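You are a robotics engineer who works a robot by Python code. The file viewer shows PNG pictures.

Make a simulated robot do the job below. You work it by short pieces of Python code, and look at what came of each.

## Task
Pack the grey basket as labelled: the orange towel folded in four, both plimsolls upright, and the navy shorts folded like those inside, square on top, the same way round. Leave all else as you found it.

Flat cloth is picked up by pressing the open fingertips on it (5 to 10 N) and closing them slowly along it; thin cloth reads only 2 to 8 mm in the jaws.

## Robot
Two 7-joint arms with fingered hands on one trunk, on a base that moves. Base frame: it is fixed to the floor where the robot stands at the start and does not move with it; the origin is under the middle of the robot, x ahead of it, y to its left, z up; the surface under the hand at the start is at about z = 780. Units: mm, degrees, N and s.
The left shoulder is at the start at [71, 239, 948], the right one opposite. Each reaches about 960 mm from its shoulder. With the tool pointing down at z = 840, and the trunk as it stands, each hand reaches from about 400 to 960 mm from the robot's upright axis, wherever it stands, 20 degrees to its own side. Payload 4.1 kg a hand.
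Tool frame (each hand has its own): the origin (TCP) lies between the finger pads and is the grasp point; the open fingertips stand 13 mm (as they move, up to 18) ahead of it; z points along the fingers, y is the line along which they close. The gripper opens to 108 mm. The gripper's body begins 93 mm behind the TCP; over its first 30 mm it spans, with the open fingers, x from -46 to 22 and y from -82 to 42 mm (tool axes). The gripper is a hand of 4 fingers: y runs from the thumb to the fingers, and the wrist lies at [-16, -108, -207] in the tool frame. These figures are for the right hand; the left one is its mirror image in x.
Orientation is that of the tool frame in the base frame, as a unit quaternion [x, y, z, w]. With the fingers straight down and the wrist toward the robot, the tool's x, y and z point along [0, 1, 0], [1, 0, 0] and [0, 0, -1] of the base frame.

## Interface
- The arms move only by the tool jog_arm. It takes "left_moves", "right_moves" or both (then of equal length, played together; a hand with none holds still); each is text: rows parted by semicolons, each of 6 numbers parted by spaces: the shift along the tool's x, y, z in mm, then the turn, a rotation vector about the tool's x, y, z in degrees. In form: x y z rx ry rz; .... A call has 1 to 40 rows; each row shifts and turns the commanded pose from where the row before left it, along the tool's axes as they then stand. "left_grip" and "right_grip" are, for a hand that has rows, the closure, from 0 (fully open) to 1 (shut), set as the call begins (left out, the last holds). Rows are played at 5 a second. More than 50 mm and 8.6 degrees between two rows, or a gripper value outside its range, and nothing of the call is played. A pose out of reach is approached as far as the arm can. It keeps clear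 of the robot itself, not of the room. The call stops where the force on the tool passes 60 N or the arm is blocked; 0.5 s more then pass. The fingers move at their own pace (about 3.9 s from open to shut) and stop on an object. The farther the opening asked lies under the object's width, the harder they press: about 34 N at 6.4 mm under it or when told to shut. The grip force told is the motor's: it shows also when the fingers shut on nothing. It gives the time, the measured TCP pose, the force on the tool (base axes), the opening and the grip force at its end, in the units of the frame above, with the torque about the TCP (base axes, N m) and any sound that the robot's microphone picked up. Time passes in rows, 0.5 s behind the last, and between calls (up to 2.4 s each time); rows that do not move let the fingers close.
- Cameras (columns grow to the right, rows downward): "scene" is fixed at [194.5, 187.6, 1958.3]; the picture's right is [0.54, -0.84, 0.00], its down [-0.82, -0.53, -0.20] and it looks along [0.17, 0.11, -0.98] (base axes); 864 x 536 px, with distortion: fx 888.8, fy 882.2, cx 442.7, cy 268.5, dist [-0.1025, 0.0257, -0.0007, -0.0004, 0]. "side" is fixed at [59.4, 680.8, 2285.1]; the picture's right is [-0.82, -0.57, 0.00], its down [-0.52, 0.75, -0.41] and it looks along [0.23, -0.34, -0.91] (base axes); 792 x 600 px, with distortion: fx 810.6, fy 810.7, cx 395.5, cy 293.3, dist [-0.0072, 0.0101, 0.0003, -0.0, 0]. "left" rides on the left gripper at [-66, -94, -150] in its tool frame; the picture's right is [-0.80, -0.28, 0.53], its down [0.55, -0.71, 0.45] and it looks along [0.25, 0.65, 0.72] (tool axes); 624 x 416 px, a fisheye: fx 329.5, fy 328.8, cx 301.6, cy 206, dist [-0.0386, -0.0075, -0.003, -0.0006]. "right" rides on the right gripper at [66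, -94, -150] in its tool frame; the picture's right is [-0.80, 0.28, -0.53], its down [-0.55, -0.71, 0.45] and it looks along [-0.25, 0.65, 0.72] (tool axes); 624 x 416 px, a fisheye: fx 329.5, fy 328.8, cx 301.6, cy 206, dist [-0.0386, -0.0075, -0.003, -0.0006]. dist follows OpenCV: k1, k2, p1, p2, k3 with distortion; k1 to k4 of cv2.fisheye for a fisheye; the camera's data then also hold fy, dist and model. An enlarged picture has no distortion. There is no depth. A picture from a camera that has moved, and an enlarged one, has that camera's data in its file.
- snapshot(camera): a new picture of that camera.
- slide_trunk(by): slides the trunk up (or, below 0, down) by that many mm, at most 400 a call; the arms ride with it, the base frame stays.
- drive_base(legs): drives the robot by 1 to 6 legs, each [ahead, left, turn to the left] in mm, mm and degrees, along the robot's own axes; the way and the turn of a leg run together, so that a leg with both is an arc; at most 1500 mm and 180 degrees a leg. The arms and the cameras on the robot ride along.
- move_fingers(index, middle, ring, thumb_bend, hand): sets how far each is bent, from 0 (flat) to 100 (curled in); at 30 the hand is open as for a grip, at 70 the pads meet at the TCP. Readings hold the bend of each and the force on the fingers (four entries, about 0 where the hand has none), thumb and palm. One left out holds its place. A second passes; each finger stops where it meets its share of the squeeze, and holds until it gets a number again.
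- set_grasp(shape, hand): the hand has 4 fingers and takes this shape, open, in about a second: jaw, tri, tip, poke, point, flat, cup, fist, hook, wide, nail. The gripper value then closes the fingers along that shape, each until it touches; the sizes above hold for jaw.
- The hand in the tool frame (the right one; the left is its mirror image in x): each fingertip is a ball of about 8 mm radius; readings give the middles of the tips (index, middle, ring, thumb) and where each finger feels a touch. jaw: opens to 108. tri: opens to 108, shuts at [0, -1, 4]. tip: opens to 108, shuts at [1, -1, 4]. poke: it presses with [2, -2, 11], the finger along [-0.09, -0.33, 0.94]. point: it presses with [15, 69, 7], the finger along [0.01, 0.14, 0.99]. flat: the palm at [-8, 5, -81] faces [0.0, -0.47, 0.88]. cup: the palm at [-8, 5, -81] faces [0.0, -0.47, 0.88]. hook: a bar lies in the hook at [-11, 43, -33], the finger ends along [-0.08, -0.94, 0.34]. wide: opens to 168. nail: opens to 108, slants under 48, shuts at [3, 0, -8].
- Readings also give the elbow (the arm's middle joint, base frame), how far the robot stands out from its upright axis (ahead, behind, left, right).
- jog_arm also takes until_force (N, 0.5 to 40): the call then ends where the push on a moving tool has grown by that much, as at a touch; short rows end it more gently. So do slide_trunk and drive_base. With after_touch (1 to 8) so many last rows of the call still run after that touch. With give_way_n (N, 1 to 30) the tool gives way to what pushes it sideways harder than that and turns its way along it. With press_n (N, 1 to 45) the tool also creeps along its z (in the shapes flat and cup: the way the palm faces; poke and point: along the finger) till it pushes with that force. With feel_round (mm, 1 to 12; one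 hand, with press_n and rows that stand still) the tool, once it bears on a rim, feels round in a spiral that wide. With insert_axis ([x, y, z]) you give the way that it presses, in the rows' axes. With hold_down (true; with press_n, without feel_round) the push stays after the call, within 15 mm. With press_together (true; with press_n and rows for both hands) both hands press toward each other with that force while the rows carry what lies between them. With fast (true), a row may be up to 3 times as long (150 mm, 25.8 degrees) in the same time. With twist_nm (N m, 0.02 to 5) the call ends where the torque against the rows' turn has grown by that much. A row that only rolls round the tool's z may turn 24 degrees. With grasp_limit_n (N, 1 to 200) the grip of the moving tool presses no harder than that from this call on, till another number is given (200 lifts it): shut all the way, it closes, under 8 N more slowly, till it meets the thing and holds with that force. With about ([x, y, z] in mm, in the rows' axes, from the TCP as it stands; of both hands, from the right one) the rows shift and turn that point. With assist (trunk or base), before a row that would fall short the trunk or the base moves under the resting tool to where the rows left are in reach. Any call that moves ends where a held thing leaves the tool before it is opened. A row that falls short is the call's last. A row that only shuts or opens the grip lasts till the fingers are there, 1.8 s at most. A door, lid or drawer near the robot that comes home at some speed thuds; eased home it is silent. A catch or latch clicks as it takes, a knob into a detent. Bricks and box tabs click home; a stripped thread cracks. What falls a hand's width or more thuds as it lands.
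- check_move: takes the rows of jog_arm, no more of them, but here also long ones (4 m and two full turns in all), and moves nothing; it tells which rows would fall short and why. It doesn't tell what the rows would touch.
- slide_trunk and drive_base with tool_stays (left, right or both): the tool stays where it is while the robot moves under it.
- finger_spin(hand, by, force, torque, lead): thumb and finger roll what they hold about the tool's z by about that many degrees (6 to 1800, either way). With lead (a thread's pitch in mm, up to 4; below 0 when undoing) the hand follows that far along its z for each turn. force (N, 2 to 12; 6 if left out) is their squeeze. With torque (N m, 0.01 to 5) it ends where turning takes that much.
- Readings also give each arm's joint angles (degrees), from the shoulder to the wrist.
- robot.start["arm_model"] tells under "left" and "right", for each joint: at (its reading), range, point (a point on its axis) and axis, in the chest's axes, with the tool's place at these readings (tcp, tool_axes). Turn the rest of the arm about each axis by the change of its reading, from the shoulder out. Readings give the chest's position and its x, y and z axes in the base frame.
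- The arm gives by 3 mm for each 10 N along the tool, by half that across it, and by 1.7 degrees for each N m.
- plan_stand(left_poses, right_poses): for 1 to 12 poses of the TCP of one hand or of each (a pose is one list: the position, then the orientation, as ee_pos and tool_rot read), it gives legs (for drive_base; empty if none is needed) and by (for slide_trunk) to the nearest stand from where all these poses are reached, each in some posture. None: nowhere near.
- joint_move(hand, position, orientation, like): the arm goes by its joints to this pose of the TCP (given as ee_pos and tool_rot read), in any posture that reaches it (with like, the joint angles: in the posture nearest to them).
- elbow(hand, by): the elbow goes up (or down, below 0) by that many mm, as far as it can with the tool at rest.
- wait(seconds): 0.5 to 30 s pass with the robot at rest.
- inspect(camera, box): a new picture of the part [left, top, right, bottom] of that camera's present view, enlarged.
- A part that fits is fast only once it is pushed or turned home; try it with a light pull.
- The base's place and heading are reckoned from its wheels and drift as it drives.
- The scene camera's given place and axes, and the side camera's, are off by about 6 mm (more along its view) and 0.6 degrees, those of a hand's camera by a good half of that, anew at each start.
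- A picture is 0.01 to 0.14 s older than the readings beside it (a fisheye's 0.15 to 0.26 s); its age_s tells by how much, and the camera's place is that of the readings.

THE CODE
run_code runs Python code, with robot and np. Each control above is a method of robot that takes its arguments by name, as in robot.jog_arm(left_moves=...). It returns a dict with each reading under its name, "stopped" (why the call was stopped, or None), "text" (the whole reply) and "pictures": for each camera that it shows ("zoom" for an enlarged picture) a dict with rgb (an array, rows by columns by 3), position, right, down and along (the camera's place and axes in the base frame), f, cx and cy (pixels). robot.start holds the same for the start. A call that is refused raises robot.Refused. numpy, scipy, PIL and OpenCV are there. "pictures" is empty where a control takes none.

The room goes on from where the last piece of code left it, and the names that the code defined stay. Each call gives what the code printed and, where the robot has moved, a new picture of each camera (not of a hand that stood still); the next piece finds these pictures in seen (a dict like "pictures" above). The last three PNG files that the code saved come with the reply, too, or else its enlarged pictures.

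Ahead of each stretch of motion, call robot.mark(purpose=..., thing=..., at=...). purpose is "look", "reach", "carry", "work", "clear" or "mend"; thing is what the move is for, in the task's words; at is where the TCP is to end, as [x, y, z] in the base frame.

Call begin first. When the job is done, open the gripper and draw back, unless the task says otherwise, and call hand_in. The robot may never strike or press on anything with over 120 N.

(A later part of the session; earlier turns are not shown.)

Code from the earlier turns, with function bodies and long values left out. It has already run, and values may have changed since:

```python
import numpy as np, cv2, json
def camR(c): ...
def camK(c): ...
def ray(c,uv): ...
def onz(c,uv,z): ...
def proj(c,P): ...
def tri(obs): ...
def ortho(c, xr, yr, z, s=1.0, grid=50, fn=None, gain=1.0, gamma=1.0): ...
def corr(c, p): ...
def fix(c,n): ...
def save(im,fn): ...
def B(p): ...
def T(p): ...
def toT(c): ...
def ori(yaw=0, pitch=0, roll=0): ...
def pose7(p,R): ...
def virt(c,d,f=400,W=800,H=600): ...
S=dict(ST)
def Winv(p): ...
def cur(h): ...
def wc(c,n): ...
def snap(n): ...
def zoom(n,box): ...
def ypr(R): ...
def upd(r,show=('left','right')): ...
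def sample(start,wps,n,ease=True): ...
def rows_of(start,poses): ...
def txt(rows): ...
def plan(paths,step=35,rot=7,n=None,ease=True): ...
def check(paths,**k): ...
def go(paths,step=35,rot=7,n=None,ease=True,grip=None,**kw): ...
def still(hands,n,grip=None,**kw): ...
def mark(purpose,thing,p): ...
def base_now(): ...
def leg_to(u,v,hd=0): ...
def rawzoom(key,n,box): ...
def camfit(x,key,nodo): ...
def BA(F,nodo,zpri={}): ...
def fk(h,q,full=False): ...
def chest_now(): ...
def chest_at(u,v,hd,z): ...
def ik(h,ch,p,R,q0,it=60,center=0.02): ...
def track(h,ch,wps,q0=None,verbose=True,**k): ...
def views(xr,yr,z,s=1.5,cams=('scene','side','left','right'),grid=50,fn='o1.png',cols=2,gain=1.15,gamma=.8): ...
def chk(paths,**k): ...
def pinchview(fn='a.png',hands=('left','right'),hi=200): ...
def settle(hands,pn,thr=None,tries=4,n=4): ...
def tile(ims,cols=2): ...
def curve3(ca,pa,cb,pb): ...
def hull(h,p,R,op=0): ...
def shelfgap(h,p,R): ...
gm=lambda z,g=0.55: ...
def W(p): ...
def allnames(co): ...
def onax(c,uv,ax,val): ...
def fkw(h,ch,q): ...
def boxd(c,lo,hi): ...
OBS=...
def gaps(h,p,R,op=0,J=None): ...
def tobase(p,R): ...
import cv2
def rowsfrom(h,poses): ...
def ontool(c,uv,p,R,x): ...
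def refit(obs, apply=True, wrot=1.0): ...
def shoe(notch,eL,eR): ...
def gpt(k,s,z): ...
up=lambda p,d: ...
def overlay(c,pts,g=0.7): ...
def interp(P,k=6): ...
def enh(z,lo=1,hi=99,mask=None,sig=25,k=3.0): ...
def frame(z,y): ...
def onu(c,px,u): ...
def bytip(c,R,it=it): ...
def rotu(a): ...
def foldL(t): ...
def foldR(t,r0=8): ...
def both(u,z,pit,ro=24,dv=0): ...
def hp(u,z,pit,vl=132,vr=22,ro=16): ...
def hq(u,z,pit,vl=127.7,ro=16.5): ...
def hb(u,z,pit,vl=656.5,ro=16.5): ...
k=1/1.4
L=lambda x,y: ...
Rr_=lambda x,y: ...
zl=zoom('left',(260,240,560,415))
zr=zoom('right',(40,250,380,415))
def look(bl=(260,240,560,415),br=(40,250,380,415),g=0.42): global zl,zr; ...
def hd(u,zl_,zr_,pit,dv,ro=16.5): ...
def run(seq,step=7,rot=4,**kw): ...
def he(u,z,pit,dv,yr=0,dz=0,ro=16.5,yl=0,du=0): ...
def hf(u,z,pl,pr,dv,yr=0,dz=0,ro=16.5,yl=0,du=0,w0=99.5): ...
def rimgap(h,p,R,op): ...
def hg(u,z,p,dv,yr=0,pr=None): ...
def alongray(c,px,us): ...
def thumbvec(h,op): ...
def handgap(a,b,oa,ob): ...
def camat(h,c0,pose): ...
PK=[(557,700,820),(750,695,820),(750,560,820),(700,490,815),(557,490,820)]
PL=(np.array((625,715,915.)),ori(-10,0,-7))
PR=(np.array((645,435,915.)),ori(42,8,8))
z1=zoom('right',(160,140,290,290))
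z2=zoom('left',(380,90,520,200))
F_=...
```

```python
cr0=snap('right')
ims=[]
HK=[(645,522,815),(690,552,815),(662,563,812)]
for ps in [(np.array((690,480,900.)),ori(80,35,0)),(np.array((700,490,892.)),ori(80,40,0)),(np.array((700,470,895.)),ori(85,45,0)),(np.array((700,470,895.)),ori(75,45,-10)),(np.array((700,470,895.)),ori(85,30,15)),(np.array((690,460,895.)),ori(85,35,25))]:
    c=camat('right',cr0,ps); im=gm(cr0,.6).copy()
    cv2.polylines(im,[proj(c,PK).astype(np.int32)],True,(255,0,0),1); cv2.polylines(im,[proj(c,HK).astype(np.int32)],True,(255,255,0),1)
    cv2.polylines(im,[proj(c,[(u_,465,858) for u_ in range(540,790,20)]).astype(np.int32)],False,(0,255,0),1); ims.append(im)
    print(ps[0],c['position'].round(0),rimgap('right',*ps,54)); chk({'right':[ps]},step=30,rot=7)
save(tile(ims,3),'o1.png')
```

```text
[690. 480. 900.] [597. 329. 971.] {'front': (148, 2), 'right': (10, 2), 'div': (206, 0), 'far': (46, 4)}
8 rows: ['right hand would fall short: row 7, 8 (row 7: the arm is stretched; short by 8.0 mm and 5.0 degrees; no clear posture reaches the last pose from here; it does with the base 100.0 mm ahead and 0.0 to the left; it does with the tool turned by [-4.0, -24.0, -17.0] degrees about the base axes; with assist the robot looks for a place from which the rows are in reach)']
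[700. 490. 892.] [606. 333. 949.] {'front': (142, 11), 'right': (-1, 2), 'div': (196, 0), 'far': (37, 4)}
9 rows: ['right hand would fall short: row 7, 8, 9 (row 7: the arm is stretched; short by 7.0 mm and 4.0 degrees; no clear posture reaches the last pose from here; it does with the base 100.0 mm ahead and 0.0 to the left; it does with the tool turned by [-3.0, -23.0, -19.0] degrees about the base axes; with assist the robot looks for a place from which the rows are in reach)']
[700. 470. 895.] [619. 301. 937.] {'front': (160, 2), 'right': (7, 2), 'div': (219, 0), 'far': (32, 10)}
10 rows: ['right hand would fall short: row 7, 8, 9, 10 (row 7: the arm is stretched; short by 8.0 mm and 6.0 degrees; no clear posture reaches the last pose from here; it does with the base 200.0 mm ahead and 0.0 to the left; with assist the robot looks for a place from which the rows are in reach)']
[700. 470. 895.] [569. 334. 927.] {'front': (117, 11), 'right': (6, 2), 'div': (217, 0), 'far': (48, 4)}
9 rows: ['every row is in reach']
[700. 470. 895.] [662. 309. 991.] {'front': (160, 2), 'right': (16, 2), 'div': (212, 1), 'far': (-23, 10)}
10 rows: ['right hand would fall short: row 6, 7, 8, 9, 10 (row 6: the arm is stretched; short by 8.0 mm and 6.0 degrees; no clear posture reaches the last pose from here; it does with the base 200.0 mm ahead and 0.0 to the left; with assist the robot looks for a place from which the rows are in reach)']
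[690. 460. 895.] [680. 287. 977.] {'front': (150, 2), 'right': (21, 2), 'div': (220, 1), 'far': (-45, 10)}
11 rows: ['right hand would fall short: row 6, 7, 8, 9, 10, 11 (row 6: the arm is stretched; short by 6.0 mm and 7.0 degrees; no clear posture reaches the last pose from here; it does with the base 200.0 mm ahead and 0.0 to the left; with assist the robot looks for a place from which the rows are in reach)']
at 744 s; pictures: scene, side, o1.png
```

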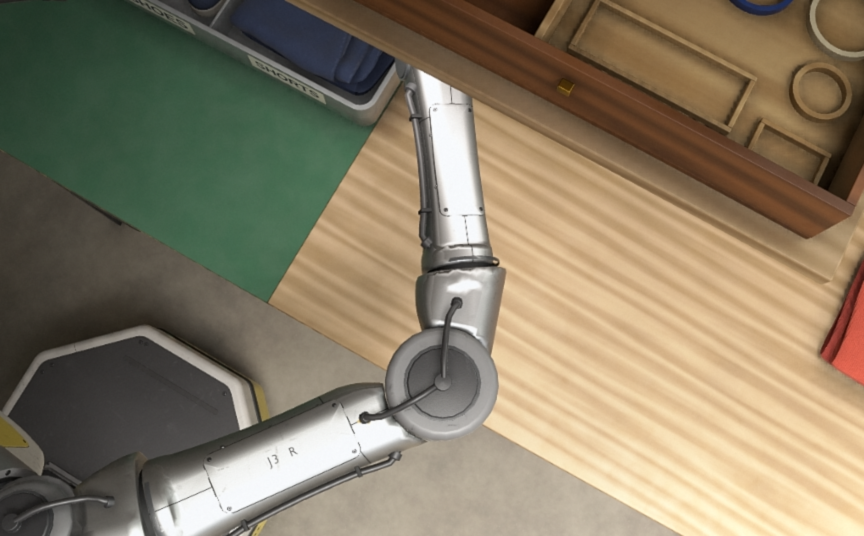

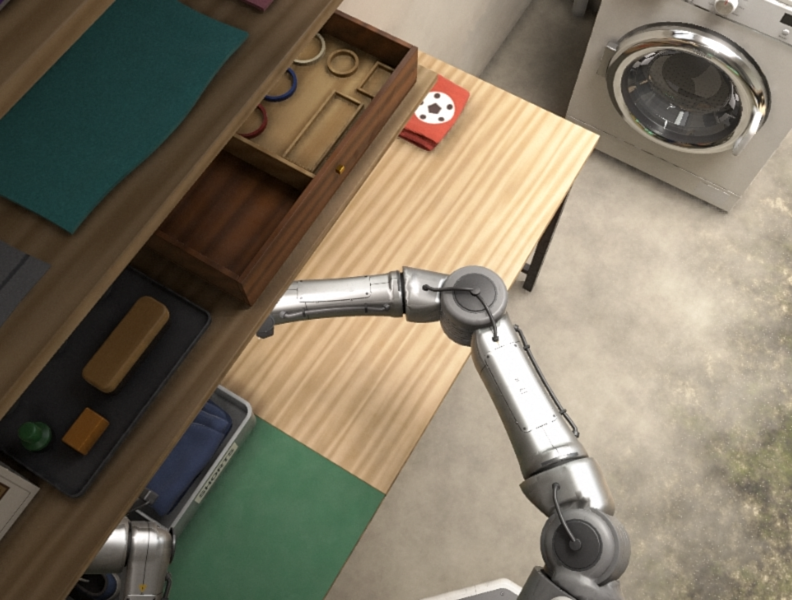

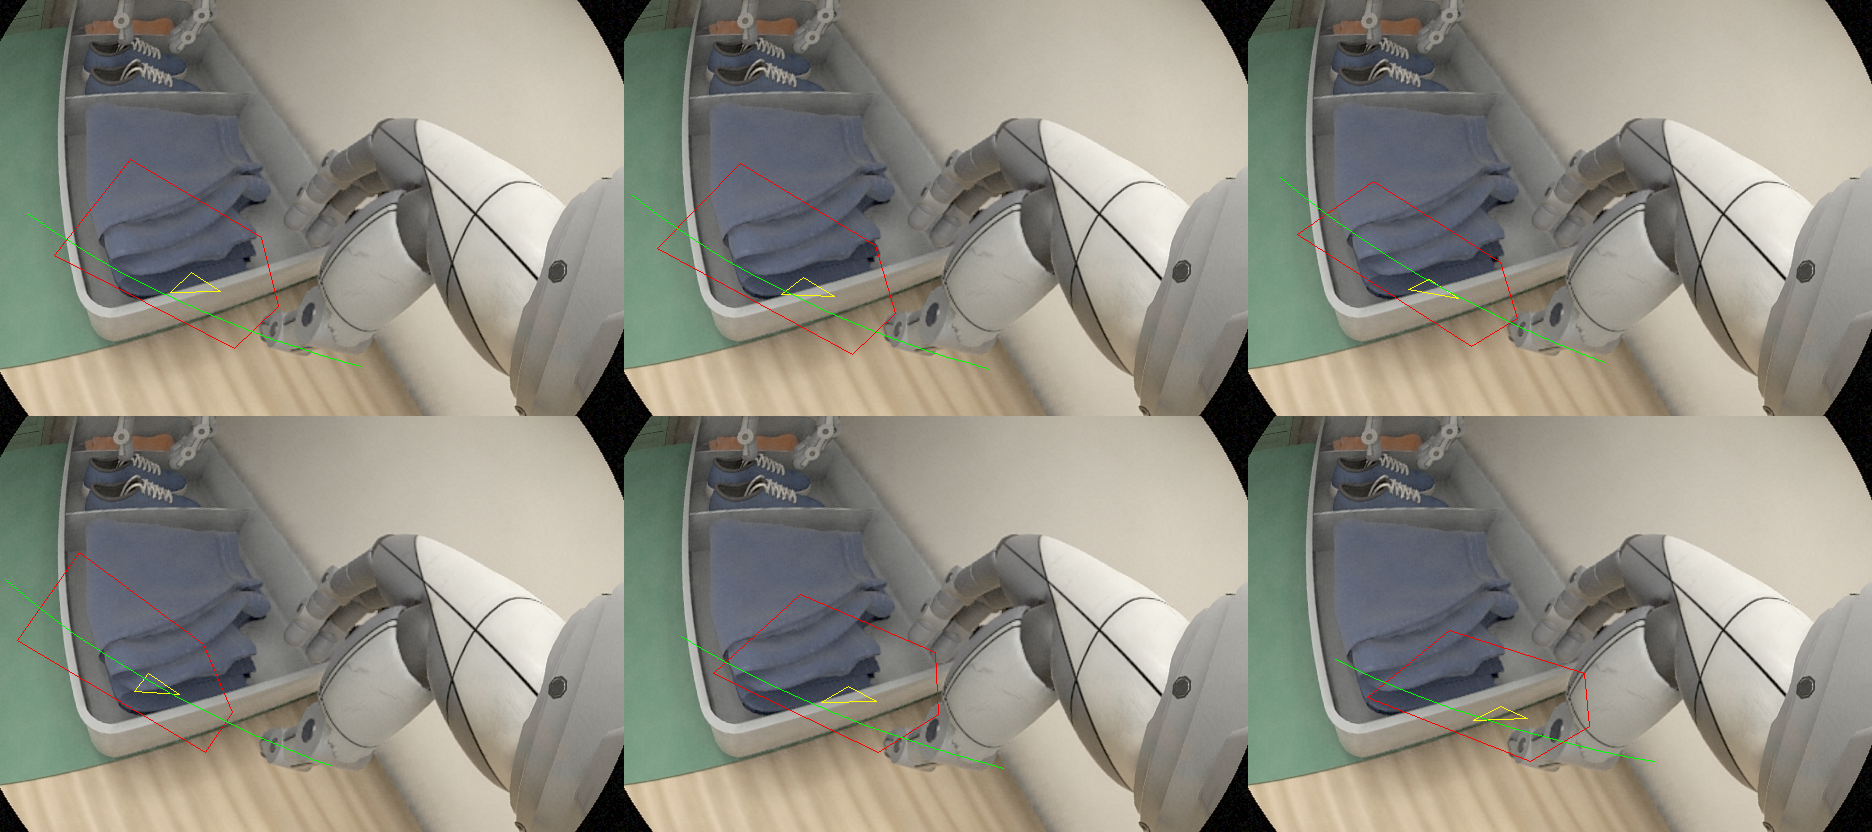

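```python
zl2=zoom('left',(385,85,595,250)); zr2=zoom('right',(90,140,280,310))
A_=cv2.resize(gm(zl2,0.42),None,fx=1.5,fy=1.5); B_=cv2.resize(gm(zr2,0.42),None,fx=1.5,fy=1.5)
def enh(im):
    lab=cv2.cvtColor(cv2.GaussianBlur(im,(0,0),1.2),cv2.COLOR_RGB2LAB); lab[...,0]=cv2.createCLAHE(3.0,(4,4)).apply(lab[...,0]); return cv2.cvtColor(lab,cv2.COLOR_LAB2RGB)
save(tile([enh(A_),enh(B_)]),'o1.png')
```

```text
at 744 s; pictures: o1.png
```

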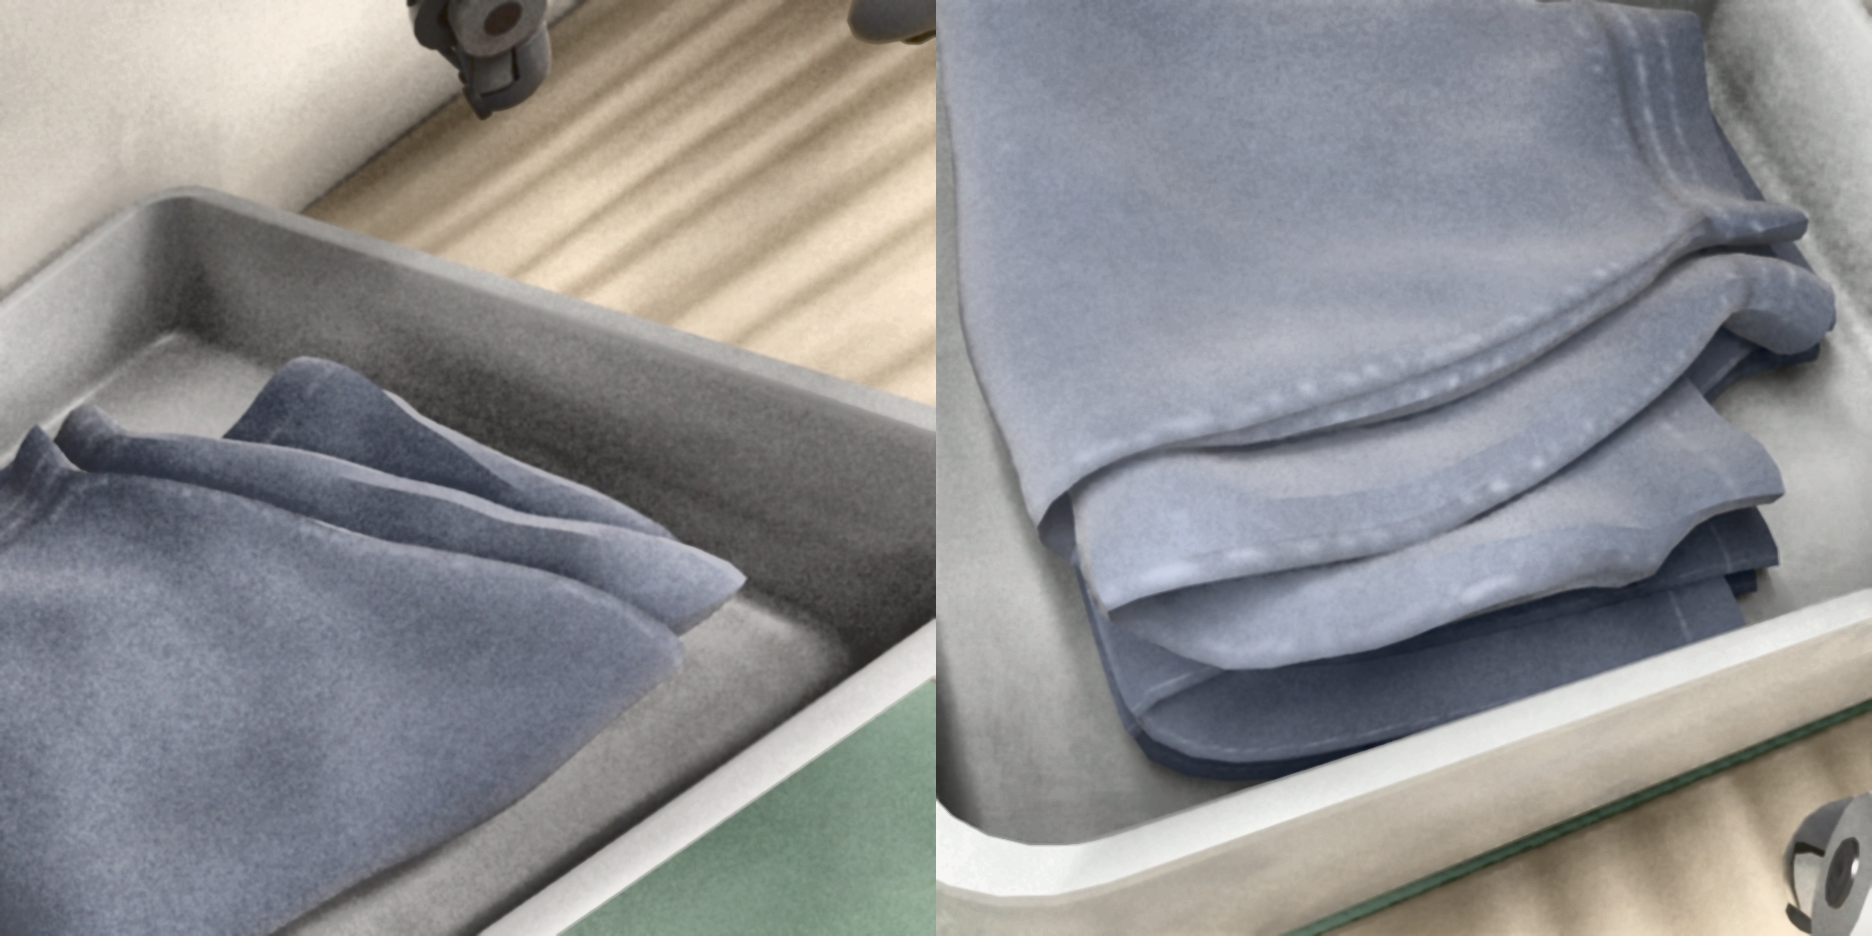

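```python
def dense(P,n=200):
    P=np.array(P,float); s=np.r_[0,np.cumsum(np.linalg.norm(np.diff(P,axis=0),axis=1))]; t=np.linspace(0,s[-1],n)
    return np.stack([np.interp(t,s,P[:,0]),np.interp(t,s,P[:,1])],1)
def prof(cl,Pl,cr,Pr,sc=1.5,off=936):
    D=dense([((x-off)/sc,y/sc) for x,y in Pr])
    for x,y in Pl:
        best=min((tri([(cl,(x/sc,y/sc)),(cr,tuple(d))]) for d in D),key=lambda t:t[1][0]); print('   ',best)
print('top'); prof(zl2,[(80,472),(150,480),(230,497),(310,520),(390,540),(480,557),(560,575),(620,602),(680,645)],zr2,[(1690,220),(1600,275),(1450,340),(1300,388),(1180,425),(1100,455),(1050,495)])
print('inner'); prof(zl2,[(125,432),(220,440),(300,455),(400,478),(500,508),(600,523),(680,543),(745,578)],zr2,[(1730,315),(1640,400),(1540,470),(1440,520),(1330,550),(1220,568),(1110,608)])
print('leg'); prof(zl2,[(305,357),(350,367),(400,400),(480,447),(560,478),(620,505),(670,535)],zr2,[(1782,490),(1720,505),(1680,535),(1640,575),(1540,590),(1400,630),(1280,660),(1220,665)])
```

```text
top
    (array([702. , 583. , 842.8]), [2.2, 2.2])
    (array([680.9, 571.5, 845.6]), [0.2, 0.2])
    (array([657. , 561.2, 845.7]), [0.2, 0.2])
    (array([634.1, 553.7, 845.4]), [0.1, 0.1])
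    (array([613.9, 547.4, 846.9]), [0.0, 0.0])
    (array([594.6, 541. , 850.2]), [0.0, 0.0])
    (array([579.2, 536.4, 852.3]), [0.1, 0.1])
    (array([567.3, 534.4, 851. ]), [0.1, 0.1])
    (array([554.3, 532.1, 843.8]), [0.1, 0.1])
inner
    (array([706.9, 557.3, 835.5]), [4.8, 4.8])
    (array([681.2, 542.1, 839.8]), [0.2, 0.2])
    (array([659.2, 530.7, 836.7]), [0.1, 0.1])
    (array([632.6, 520.3, 834.7]), [0.0, 0.0])
    (array([607.1, 514.5, 834.9]), [0.1, 0.1])
    (array([586.5, 510.4, 841.4]), [0.0, 0.0])
    (array([571.1, 509. , 845.1]), [0.0, 0.0])
    (array([557.9, 508.2, 842.4]), [0.1, 0.1])
leg
    (array([686.1, 500.2, 840.8]), [0.6, 0.6])
    (array([670.5, 498.8, 843.4]), [0.1, 0.1])
    (array([654.6, 495.4, 834.7]), [0.1, 0.1])
    (array([627.1, 496.2, 831. ]), [0.0, 0.0])
    (array([605.2, 495.4, 831.8]), [0.1, 0.1])
    (array([590. , 495.6, 831.9]), [0.1, 0.1])
    (array([576.9, 497. , 831. ]), [0.0, 0.0])
at 744 s; pictures: none, as the robot has not moved
```

```python
import linecache
ks=[k_ for k_ in linecache.cache.keys() if not str(k_).endswith('.py')]
print(len(ks),ks[:3],ks[-3:], go.__code__.co_filename)
```

```text
318 ['code0', 'code1', 'code2'] ['code315', 'code316', 'code317'] code13
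at 744 s; pictures: none, as the robot has not moved
```

```python
import re
out=[]
for i in range(225,308):
    src=linecache.cache.get('code%d'%i)
    if not src: continue
    ls=[l.rstrip() for l in src[2] if re.search(r'\b(go|run|still|settle|mark|jog_arm|set_grasp|move_fingers|drive_base|slide_trunk)\(',l) and not l.startswith('def')]
    if ls: out.append('#%d\n'%i+'\n'.join(l[:230] for l in ls))
print('\n'.join(out)[:15000])
```

```text
#225
    r=go(paths,step=24,rot=7)
#226
    r=go(paths,step=9,rot=4)
#227
mark('clear','navy shorts',(470,-95,860))
r=go({'right':[(pr+np.array([0,-8,-2.]),Rr)],'left':[(pl+np.array([0,-3,0.]),Rl)]},n=3,grip={'right':0.8,'left':0.86})
    r=go(paths,step=15,rot=6)
#228
mark('reach','navy shorts',(232,140,775))
    r=go(paths,step=20,rot=8,grip={'right':0.4,'left':0.32})
    r=upd(robot.set_grasp(shape='jaw',hand='right'),('right',))
#229
r=go(paths,step=26,rot=8,grip={'right':0.25,'left':0.25})
#233
r=go(paths,step=14,rot=5)
#236
mark('reach','navy shorts (waistband)',(PL[-1][0]+PR[-1][0])/2)
r=upd(robot.jog_arm(left_moves=rowsfrom('left',PL),right_moves=rowsfrom('right',PR),left_grip=1,right_grip=1,grasp_limit_n=15))
#239
mark('work','navy shorts (cross fold)',(165,104,936))
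r=go({'left':[s[0] for s in seqA],'right':[s[1] for s in seqA]},step=12,rot=5)
    r=upd(robot.slide_trunk(by=125))
#240
mark('work','navy shorts (cross fold)',(165,104,974))
r=upd(robot.slide_trunk(by=43))
#242
mark('work','navy shorts (cross fold)',(383,106,822))
r=go(PB,step=16,rot=6)
#243
mark('clear','navy shorts',(432,106,860))
r=upd(robot.jog_arm(left_moves=rl,right_moves=rr,left_grip=0.62,right_grip=0.62))
#245
mark('reach','navy shorts (crease)',(pf[0],78,pf[2]))
r=go(PC,step=26,rot=7,grip={'left':0.25,'right':0.25})
#246
mark('reach','navy shorts (crease)',(pf[0],78,762))
r=go({'left':[(pL+np.array((0,-5,-15)),RLc),(pL+np.array((0,-5,-30)),RLc)],'right':[(pR+np.array((0,2,-15)),RRc),(pR+np.array((0,2,-30)),RRc)]},n=7)
#247
r=go({'left':[(pL+np.array((0,0,-8)),RLc)],'right':[(pR+np.array((0,0,-8.3)),RRc)]},n=3)
#248
mark('work','navy shorts',(217,78,761))
r=upd(robot.jog_arm(left_moves=rowsfrom('left',[(pL+np.array(d),RLc) for d in dl]),right_moves=rowsfrom('right',[(pR+np.array(d),RRc) for d in dr])))
#249
    mark('reach','navy shorts (crease)',(231,78,795))
    r=upd(robot.jog_arm(left_moves=rl,right_moves=rr,left_grip=1,right_grip=1,grasp_limit_n=15))
#250
    mark('carry','navy shorts',(305,78,1000))
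    r=go(PD,step=15,rot=5)
#255
mark('carry','navy shorts',(436,570,1000))
r=upd(robot.drive_base(legs=[lg])); print(base_now())
#260
    mark('carry','navy shorts',(597,607,848))
    r=go(PE,step=18,rot=5)
#262
    mark('mend','navy shorts',(718,607,980))
    r=go(PP,step=10,rot=4)
#265
    mark('carry','navy shorts',(599,607,848))
    r=go(PP,step=8,rot=4)
#267
r=upd(robot.slide_trunk(by=-22))
#269
mark('mend','navy shorts',(702,607,962))
r=go(PP,step=7,rot=4)
#271
mark('carry','navy shorts',(595,607,848))
r=go(PP,step=7,rot=4)
#273
r=go(PP,step=7,rot=4)
#275
r=go(PP,step=7,rot=4)
#279
    if t==['every row is in reach']: return go(PP,step=step,rot=rot,**kw)
mark('mend','navy shorts',(688,579,938))
r=run([hd(654,924,924,56,-4),hd(672,935,935,57,-16),hd(688,939,937,57,-28)],step=9)
#281
mark('mend','navy shorts',(648,614,915))
r=run([hd(679,934,929,57,-27.5),hd(670,929,921,56,-23),hd(662,925,917,56,-11),hd(655,921,914,55,1),hd(649,918,912,55,8)],step=6)
#283
mark('mend','navy shorts',(698,600,942))
r=run([he(664,929,50,4,4,-2),he(682,938,40,-2,12),he(698,942,30,-7,20)],step=9)
#286
r=run(seq,step=9,rot=4)
#290
mark('carry','navy shorts',(597,607,848))
r=run(seq,step=6,rot=4)
#293
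mark('mend','navy shorts',(745,599,950))
r=run(seq,step=9,rot=5)
#295
mark('carry','navy shorts',(598,607,852))
r=run(seq,step=8,rot=4)
#296
r=run(seq,step=8,rot=4)
#299
r=upd(robot.slide_trunk(by=-150,tool_stays='both'))
#300
mark('clear','navy shorts',(598,610,858))
r=go({'left':[(np.array((597,657,856.)),ori(0,23,-14)),WL[1]],'right':[(np.array((601,560,855.)),ori(28,29,15)),WR[1]]},n=9,ease=False,grip={'left':0.62,'right':0.5})
#301
mark('mend','navy shorts (hooked hem corner)',WR[-1][0])
r=go({'left':WL[2:],'right':WR[2:]},step=8,rot=5)
#306
mark('clear','navy shorts',WR2[-1][0])
go({'right':WR2[:4]},step=8,rot=5)
#307
go({'right':WR2[4:]},step=10,rot=5)
at 744 s; pictures: none, as the robot has not moved
```

```python
print(S['left_fingertips'],S['right_fingertips'],S.get('right_bend'),[k_ for k_ in S.keys() if k_.startswith('right')])
print(S['text'][:1800])
print(OBS)
PinL=(np.array((592,567,829.)),ori(0,0,-7))
print(rimgap('left',*PinL,45), rimgap('left',np.array((592,567,826.)),ori(-12,0,-7),45))
LiftL=(np.array((622,585,895.)),ori(0,22,-32))
chk({'left':[(np.array((600,600,885.)),ori(0,0,-7)),PinL,(np.array((608,567,829.)),ori(0,0,-7)),LiftL]},step=20)
```

```text
[[-9.1, 27.9, 5.2], [10.4, 28.1, 4.7], [27.0, 29.1, 1.1], [1.8, -29.4, 2.3]] [[7.4, 35.2, 4.0], [-9.9, 36.1, 4.1], [-26.7, 35.0, 0.3], [-2.9, -34.9, 2.5]] [50.0, 50.0, 50.0, 51.0] ['right_ee_pos', 'right_tool_rot', 'right_force', 'right_wrist_torque', 'right_opening', 'right_finger_force', 'right_shape', 'right_bend', 'right_finger forces', 'right_fingertips', 'right_joint angles', 'right_elbow', "right joints allow a turn about the tool's z of", 'right_mean force', 'right_touch', 'right hand out of reach, approached as far as the arm can']
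clock: 744.3
left_ee_pos: [591.6, 697.5, 915.8]
left_tool_rot: [0.754, 0.653, -0.046, 0.041]
left_force: [0.8, 1.8, 0.9]
left_wrist_torque: [-0.28, -0.04, -0.21]
left_opening: 41.2
left_finger_force: 0.0
left_shape: jaw
left_bend: [55.0, 55.0, 54.0, 55.0]
left_finger forces: [0.1, 0.0, 0.1, 0.0, 0.1, 0.1]
left_fingertips: [[-9.1, 27.9, 5.2], [10.4, 28.1, 4.7], [27.0, 29.1, 1.1], [1.8, -29.4, 2.3]]
left_joint angles: [65.3, 32.3, -51.9, 89.5, 45.3, -75.3, 55.6]
left_elbow: [253.0, 990.0, 1030.0]
right_ee_pos: [619.5, 417.2, 915.9]
right_tool_rot: [0.386, 0.917, 0.092, -0.038]
right_force: [0.4, -2.9, -2.7]
right_wrist_torque: [0.39, -0.14, 0.06]
right_opening: 54.3
right_finger_force: 0.1
right_shape: jaw
right_bend: [50.0, 50.0, 50.0, 51.0]
right_finger forces: [0.0, 0.0, 0.0, 0.1, 0.1, 0.1]
right_fingertips: [[7.4, 35.2, 4.0], [-9.9, 36.1, 4.1], [-26.7, 35.0, 0.3], [-2.9, -34.9, 2.5]]
right_joint angles: [71.9, 56.3, -65.2, 77.8, 103.4, -46.1, -11.5]
right_elbow: [226.0, 170.0, 1127.0]
left joints allow a turn about the tool's z of: [90.0, -100.0]
right joints allow a turn about the tool's z of: [150.0, -40.0]
trunk travel left (down, up): [-635.0, 305.0]
robot x, y, heading: [-178.1, 632.1, 1.3]
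stands out: [870.0, 290.0, 430.0, 540.0]
chest position: [-172.4, 629.9, 1128.5]
chest axes: [[0.9997, 0.0219, -0.0053], [-0.0219, 0.9998, 0.0008], [0.0053, -0.0007, 1.0]]
{'table': ((248, -520, 750), (791, 1088, 781)), 'basket': ((521, 461, 781), (790, 1075, 858)), 'shelf': ((448, -25, 1303), (791, 1300, 1500)), 'wall': ((791, -2000, 0), (900, 3000, 3000))}
{'front': (3, 7), 'right': (79, 3), 'div': (93, 4), 'far': (129, 4)} {'front': (4, 7), 'right': (68, 3), 'div': (103, 4), 'far': (121, 4)}
31 rows: ['every row is in reach']
at 744 s; pictures: scene, side
```

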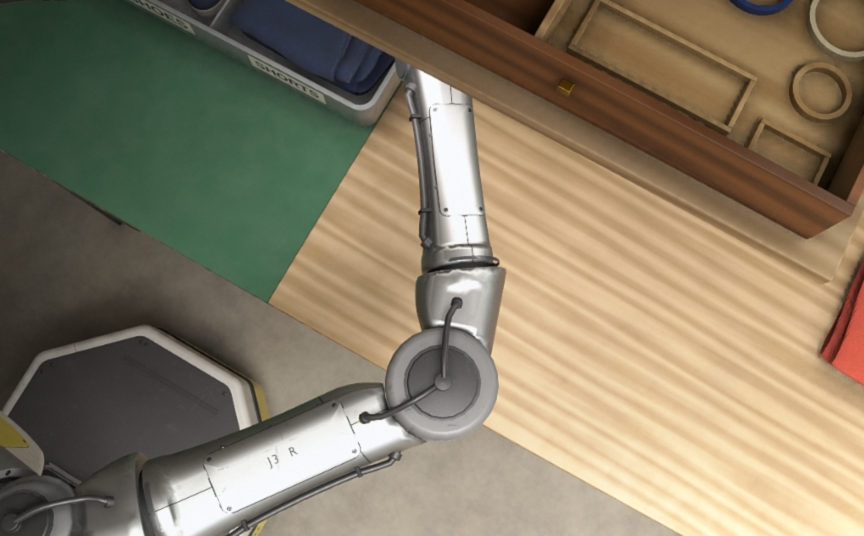

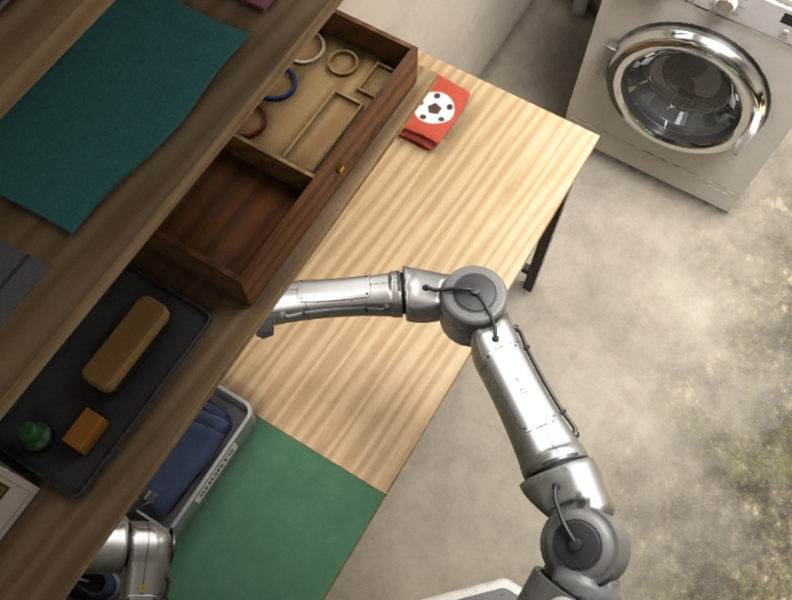

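```python
tF=np.array((-10,114,-22.))
for yw in (60,70,80,90):
    for pit in (-12,5):
        wps=[bytip((620,470,890),ori(yw,pit,0),tF),bytip((625,545,835),ori(yw,pit,0),tF),bytip((715,520,830),ori(yw,pit,0),tF)]
        print(yw,pit,end=' '); chk({'right':wps},step=30,rot=8)
```

```text
60 -12 20 rows: ['every row is in reach']
60 5 17 rows: ['every row is in reach']
70 -12 22 rows: ['every row is in reach']
70 5 20 rows: ['every row is in reach']
80 -12 24 rows: ['right hand would fall short: row 23, 24 (row 23: the arm is stretched; short by 14.0 mm and 0.0 degrees; no clear posture reaches the last pose from here; it does with the base 100.0 mm ahead and 0.0 to the left; it does with the tool turned by [-4.0, -29.0, 6.0] degrees about the base axes; with assist the robot looks for a place from which the rows are in reach)']
80 5 22 rows: ['right hand would fall short: row 20, 21, 22 (row 20: the arm is stretched; short by 5.0 mm and 0.0 degrees; no clear posture reaches the last pose from here; it does with the base 100.0 mm ahead and 0.0 to the left; it does with the tool turned by [-4.0, -30.0, -3.0] degrees about the base axes; with assist the robot looks for a place from which the rows are in reach)']
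90 -12 25 rows: ['right hand would fall short: row 22, 23, 24, 25 (row 22: the arm is stretched; short by 8.0 mm and 0.0 degrees; no clear posture reaches the last pose from here; it does with the base 200.0 mm ahead and 0.0 to the left; with assist the robot looks for a place from which the rows are in reach)']
90 5 24 rows: ['right hand would fall short: row 20, 21, 22, 23, 24 (row 20: the arm is stretched; short by 9.0 mm and 0.0 degrees; no clear posture reaches the last pose from here; it does with the base 200.0 mm ahead and 0.0 to the left; with assist the robot looks for a place from which the rows are in reach)']
at 744 s; pictures: scene, side
```

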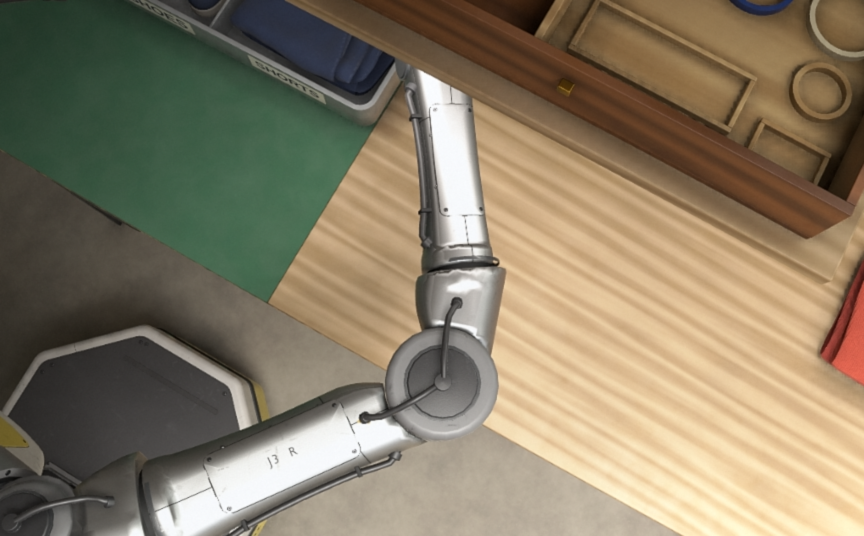

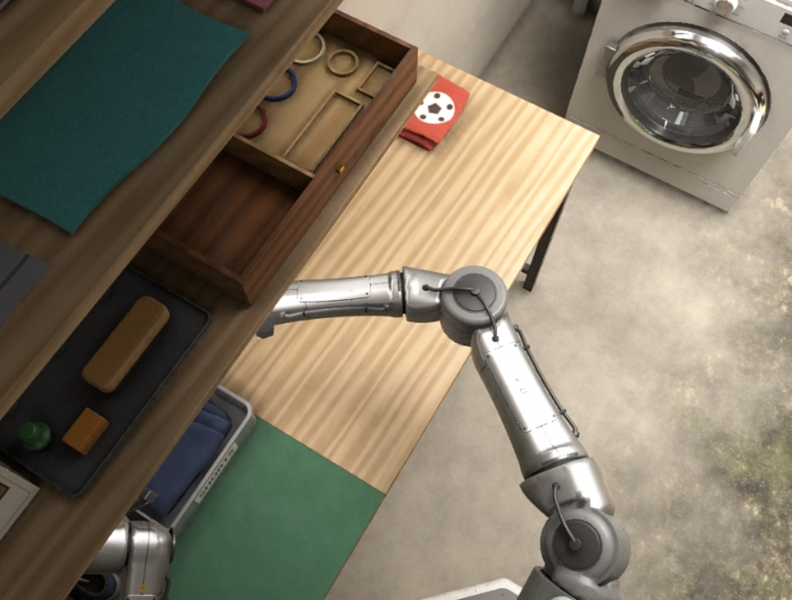

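```python
mark('mend','navy shorts (tucked hem corner)',(592,567,866))
r=upd(robot.set_grasp(shape='flat',hand='right'),('right',))
print(S['right_fingertips'],S['right_bend'])
```

```text
t 745.2 stopped: None
  right [644.4 434.7 915.9] ypr [42.1  8.   8. ] F [0.1, -2.9, -2.5] open 103.6 gf 0.0 ff [0.0, 0.1, 0.0, 0.0, 0.0, 0.0] elb [ 244.  199. 1127.]
[[12.9, 99.5, -22.2], [-11.6, 111.9, -17.5], [-33.4, 97.9, -18.0], [13.6, 51.2, -27.7]] [4.0, 2.0, 6.0, 32.0]
at 745 s; pictures: scene, right, side
```

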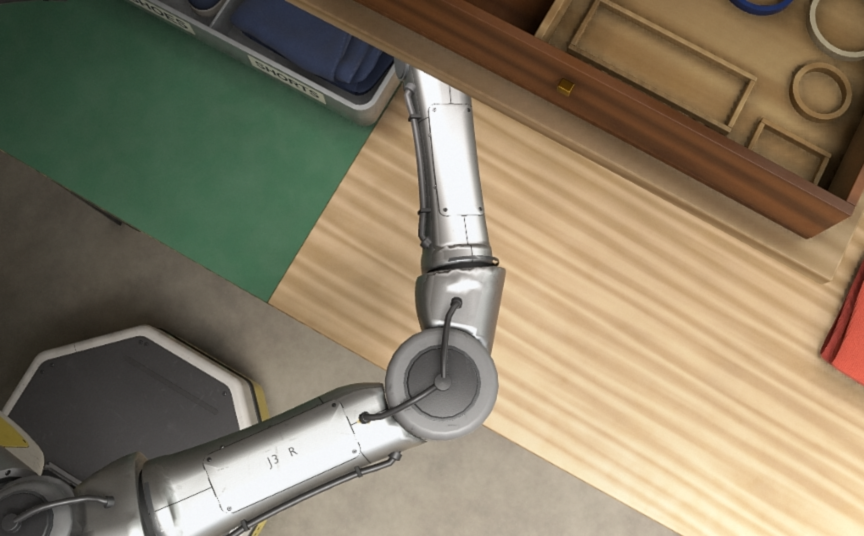

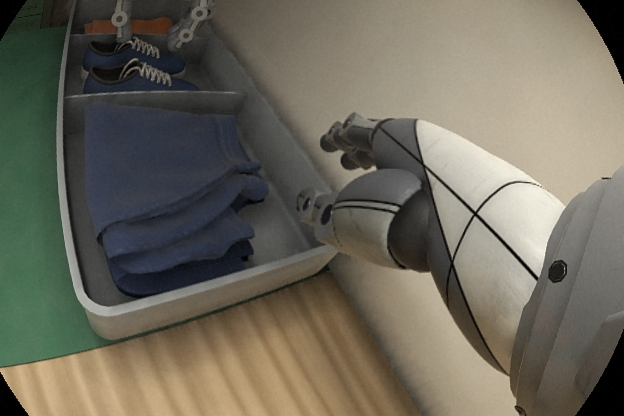

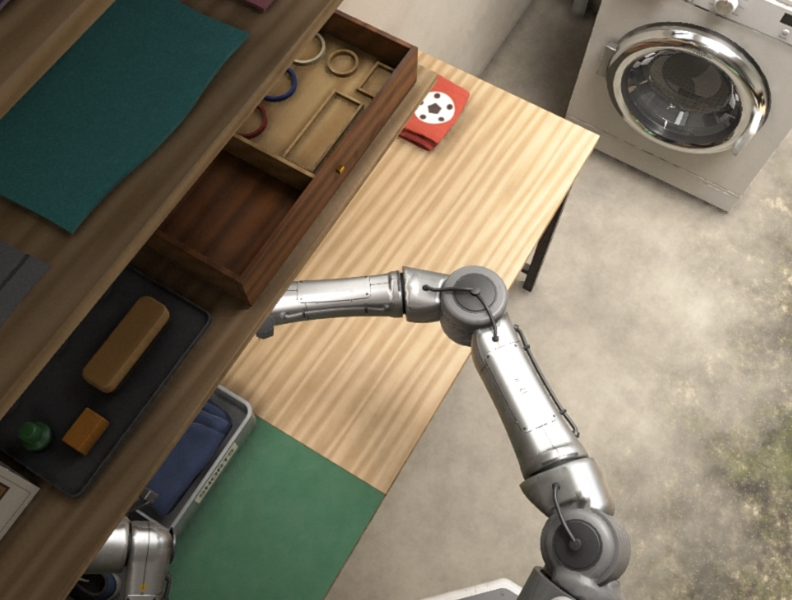

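```python
tF=np.array((-11.6,112,-17.5))
PR=bytip((665,462,888),ori(72,8,0),tF); print(PR[0])
PL1=(np.array((600,620,897.)),ori(-3,0,-7)); PL2=(np.array((593,569,868.)),ori(0,0,-7))
p0,R0r=cur('right'); PRm=((p0+PR[0])/2+np.array((-5,-10,12)),ori(58,8,4))
r=run([(PL1,PRm),(PL2,PR)],step=20,rot=6,grip={'left':0.58})
print(S['right_fingertips'])
look(bl=(230,130,560,400),br=(120,90,380,330),g=0.45)
```

```text
[620.4 362.4 855.1]
10 ['every row is in reach']
t 747.7 stopped: None
  > left joints allow a turn about the tool's z of: [100.0, -70.0]
  > right joints allow a turn about the tool's z of: [40.0, -20.0]
  left [592.3 568.6 868.1] ypr [-0.1 -0.2 -6.9] F [-0.3, 1.5, 1.5] open 43.4 gf 0.1 ff [0.1, 0.0, 0.0, 0.0, 0.0, 0.0] elb [ 304.  895. 1005.]
  right [620.6 362.2 854.7] ypr [71.6  8.4 -0. ] F [0.2, -2.9, -1.8] open 103.6 gf 0.1 ff [0.0, 0.1, 0.0, 0.1, 0.0, 0.0] elb [ 246.  209. 1085.]
[[12.8, 104.7, -26.8], [-10.7, 114.9, -21.1], [-34.6, 104.9, -26.0], [13.7, 54.2, -29.9]]
at 748 s; pictures: scene, right, left, side, o1.png
```

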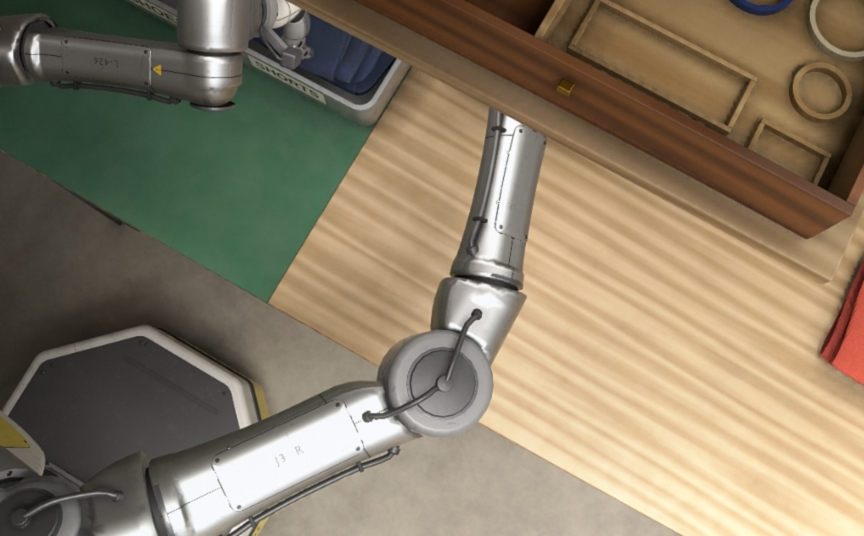

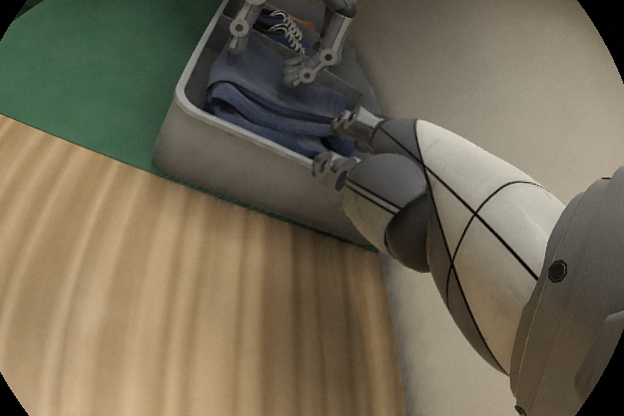

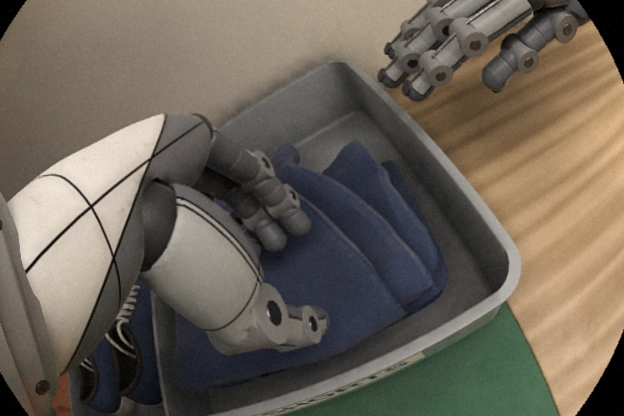

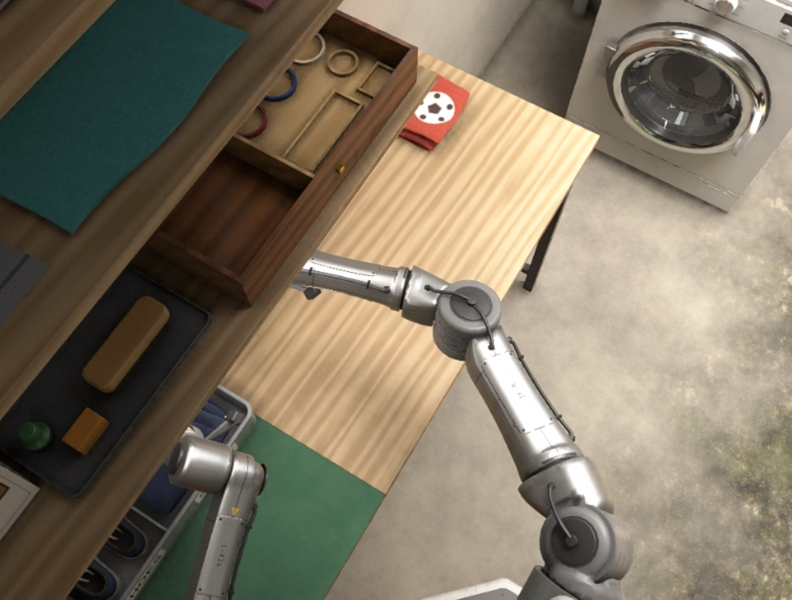

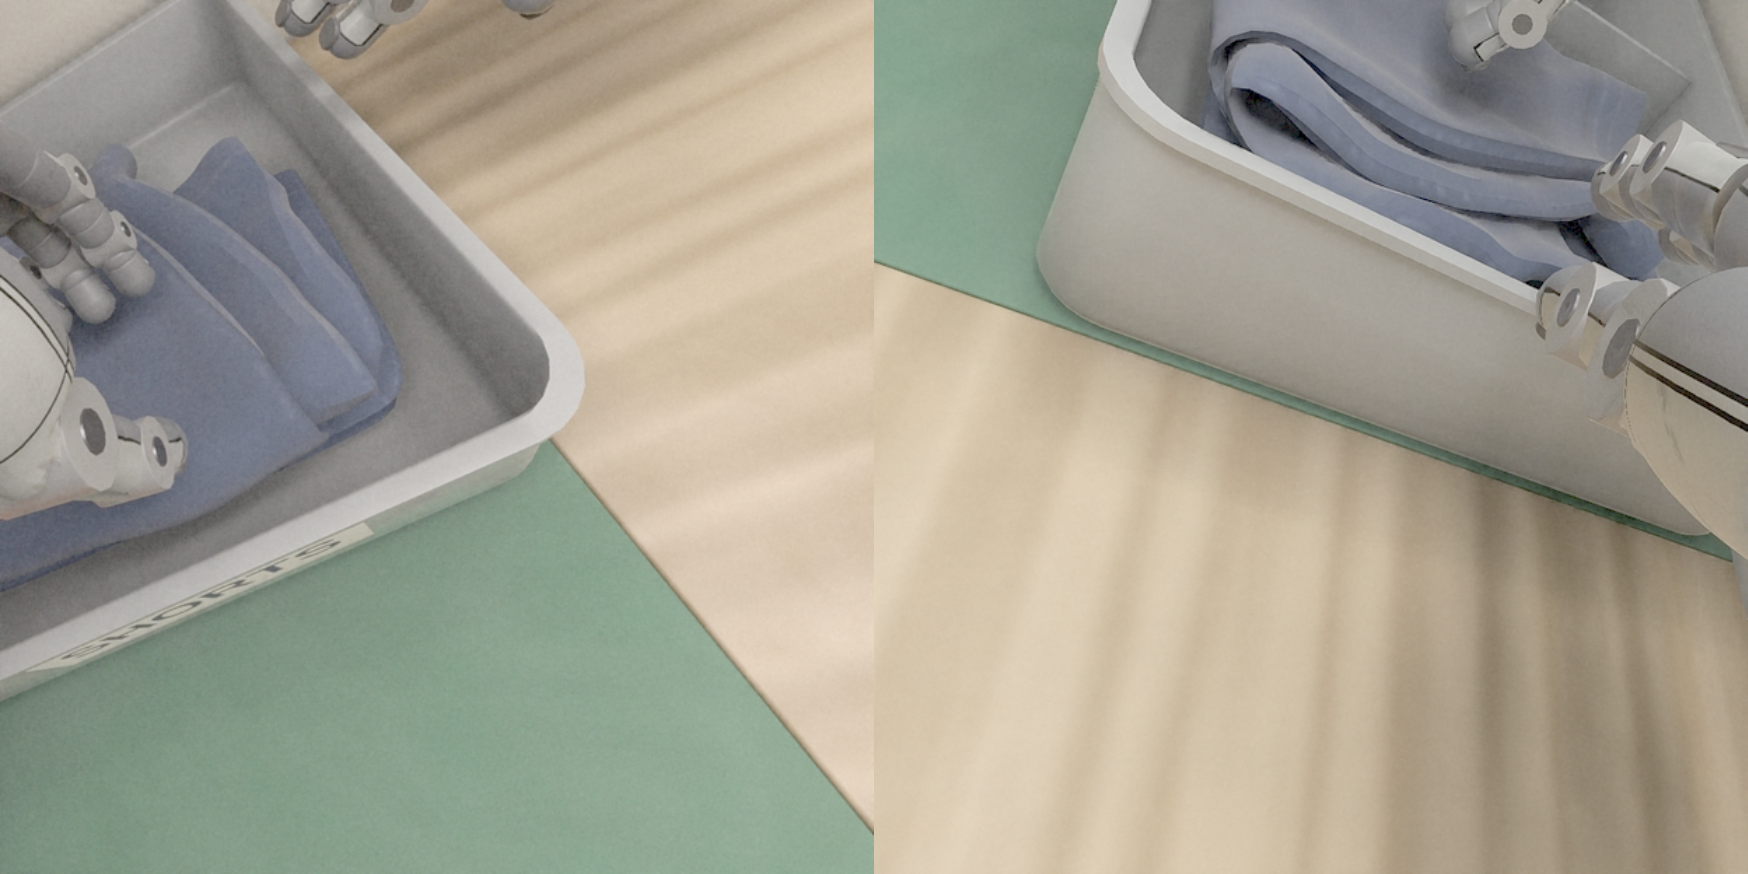

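```python
mark('mend','navy shorts (tucked hem corner)',(594,567,828))
r=go({'left':[(np.array((594,567,834.)),ori(0,0,-7))]},step=9)
ok=settle(['left'],5,tries=3); print(ok,S['left_touch'],S['left_finger forces'],S.get('left_mean force'))
look(bl=(230,130,470,380),br=(180,20,380,190),g=0.45)
```

```text
t 749.2 stopped: None
  > left joints allow a turn about the tool's z of: [100.0, -60.0]
  left [595.2 567.5 836.4] ypr [-0.1  0.6 -7. ] F [-0.3, 1.4, 7.2] open 43.7 gf 0.0 ff [0.1, 0.1, 0.1, 0.1, 0.0, 0.1] elb [297. 893. 988.]
t 750.6 stopped: None
  > left joints allow a turn about the tool's z of: [100.0, -60.0]
  left [594.9 567.7 836.4] ypr [-0.1  0.4 -7. ] F [0.3, 1.5, 4.2] open 41.4 gf 4.5 ff [0.1, 0.0, 0.0, 0.1, 0.0, 0.1] elb [297. 894. 988.]
True [None, None, None, [3.7, -25.4, 5.7]] [0.1, 0.0, 0.0, 0.1, 0.0, 0.1] [0.03, 1.34, 5.65]
at 751 s; pictures: scene, left, side, o1.png
```

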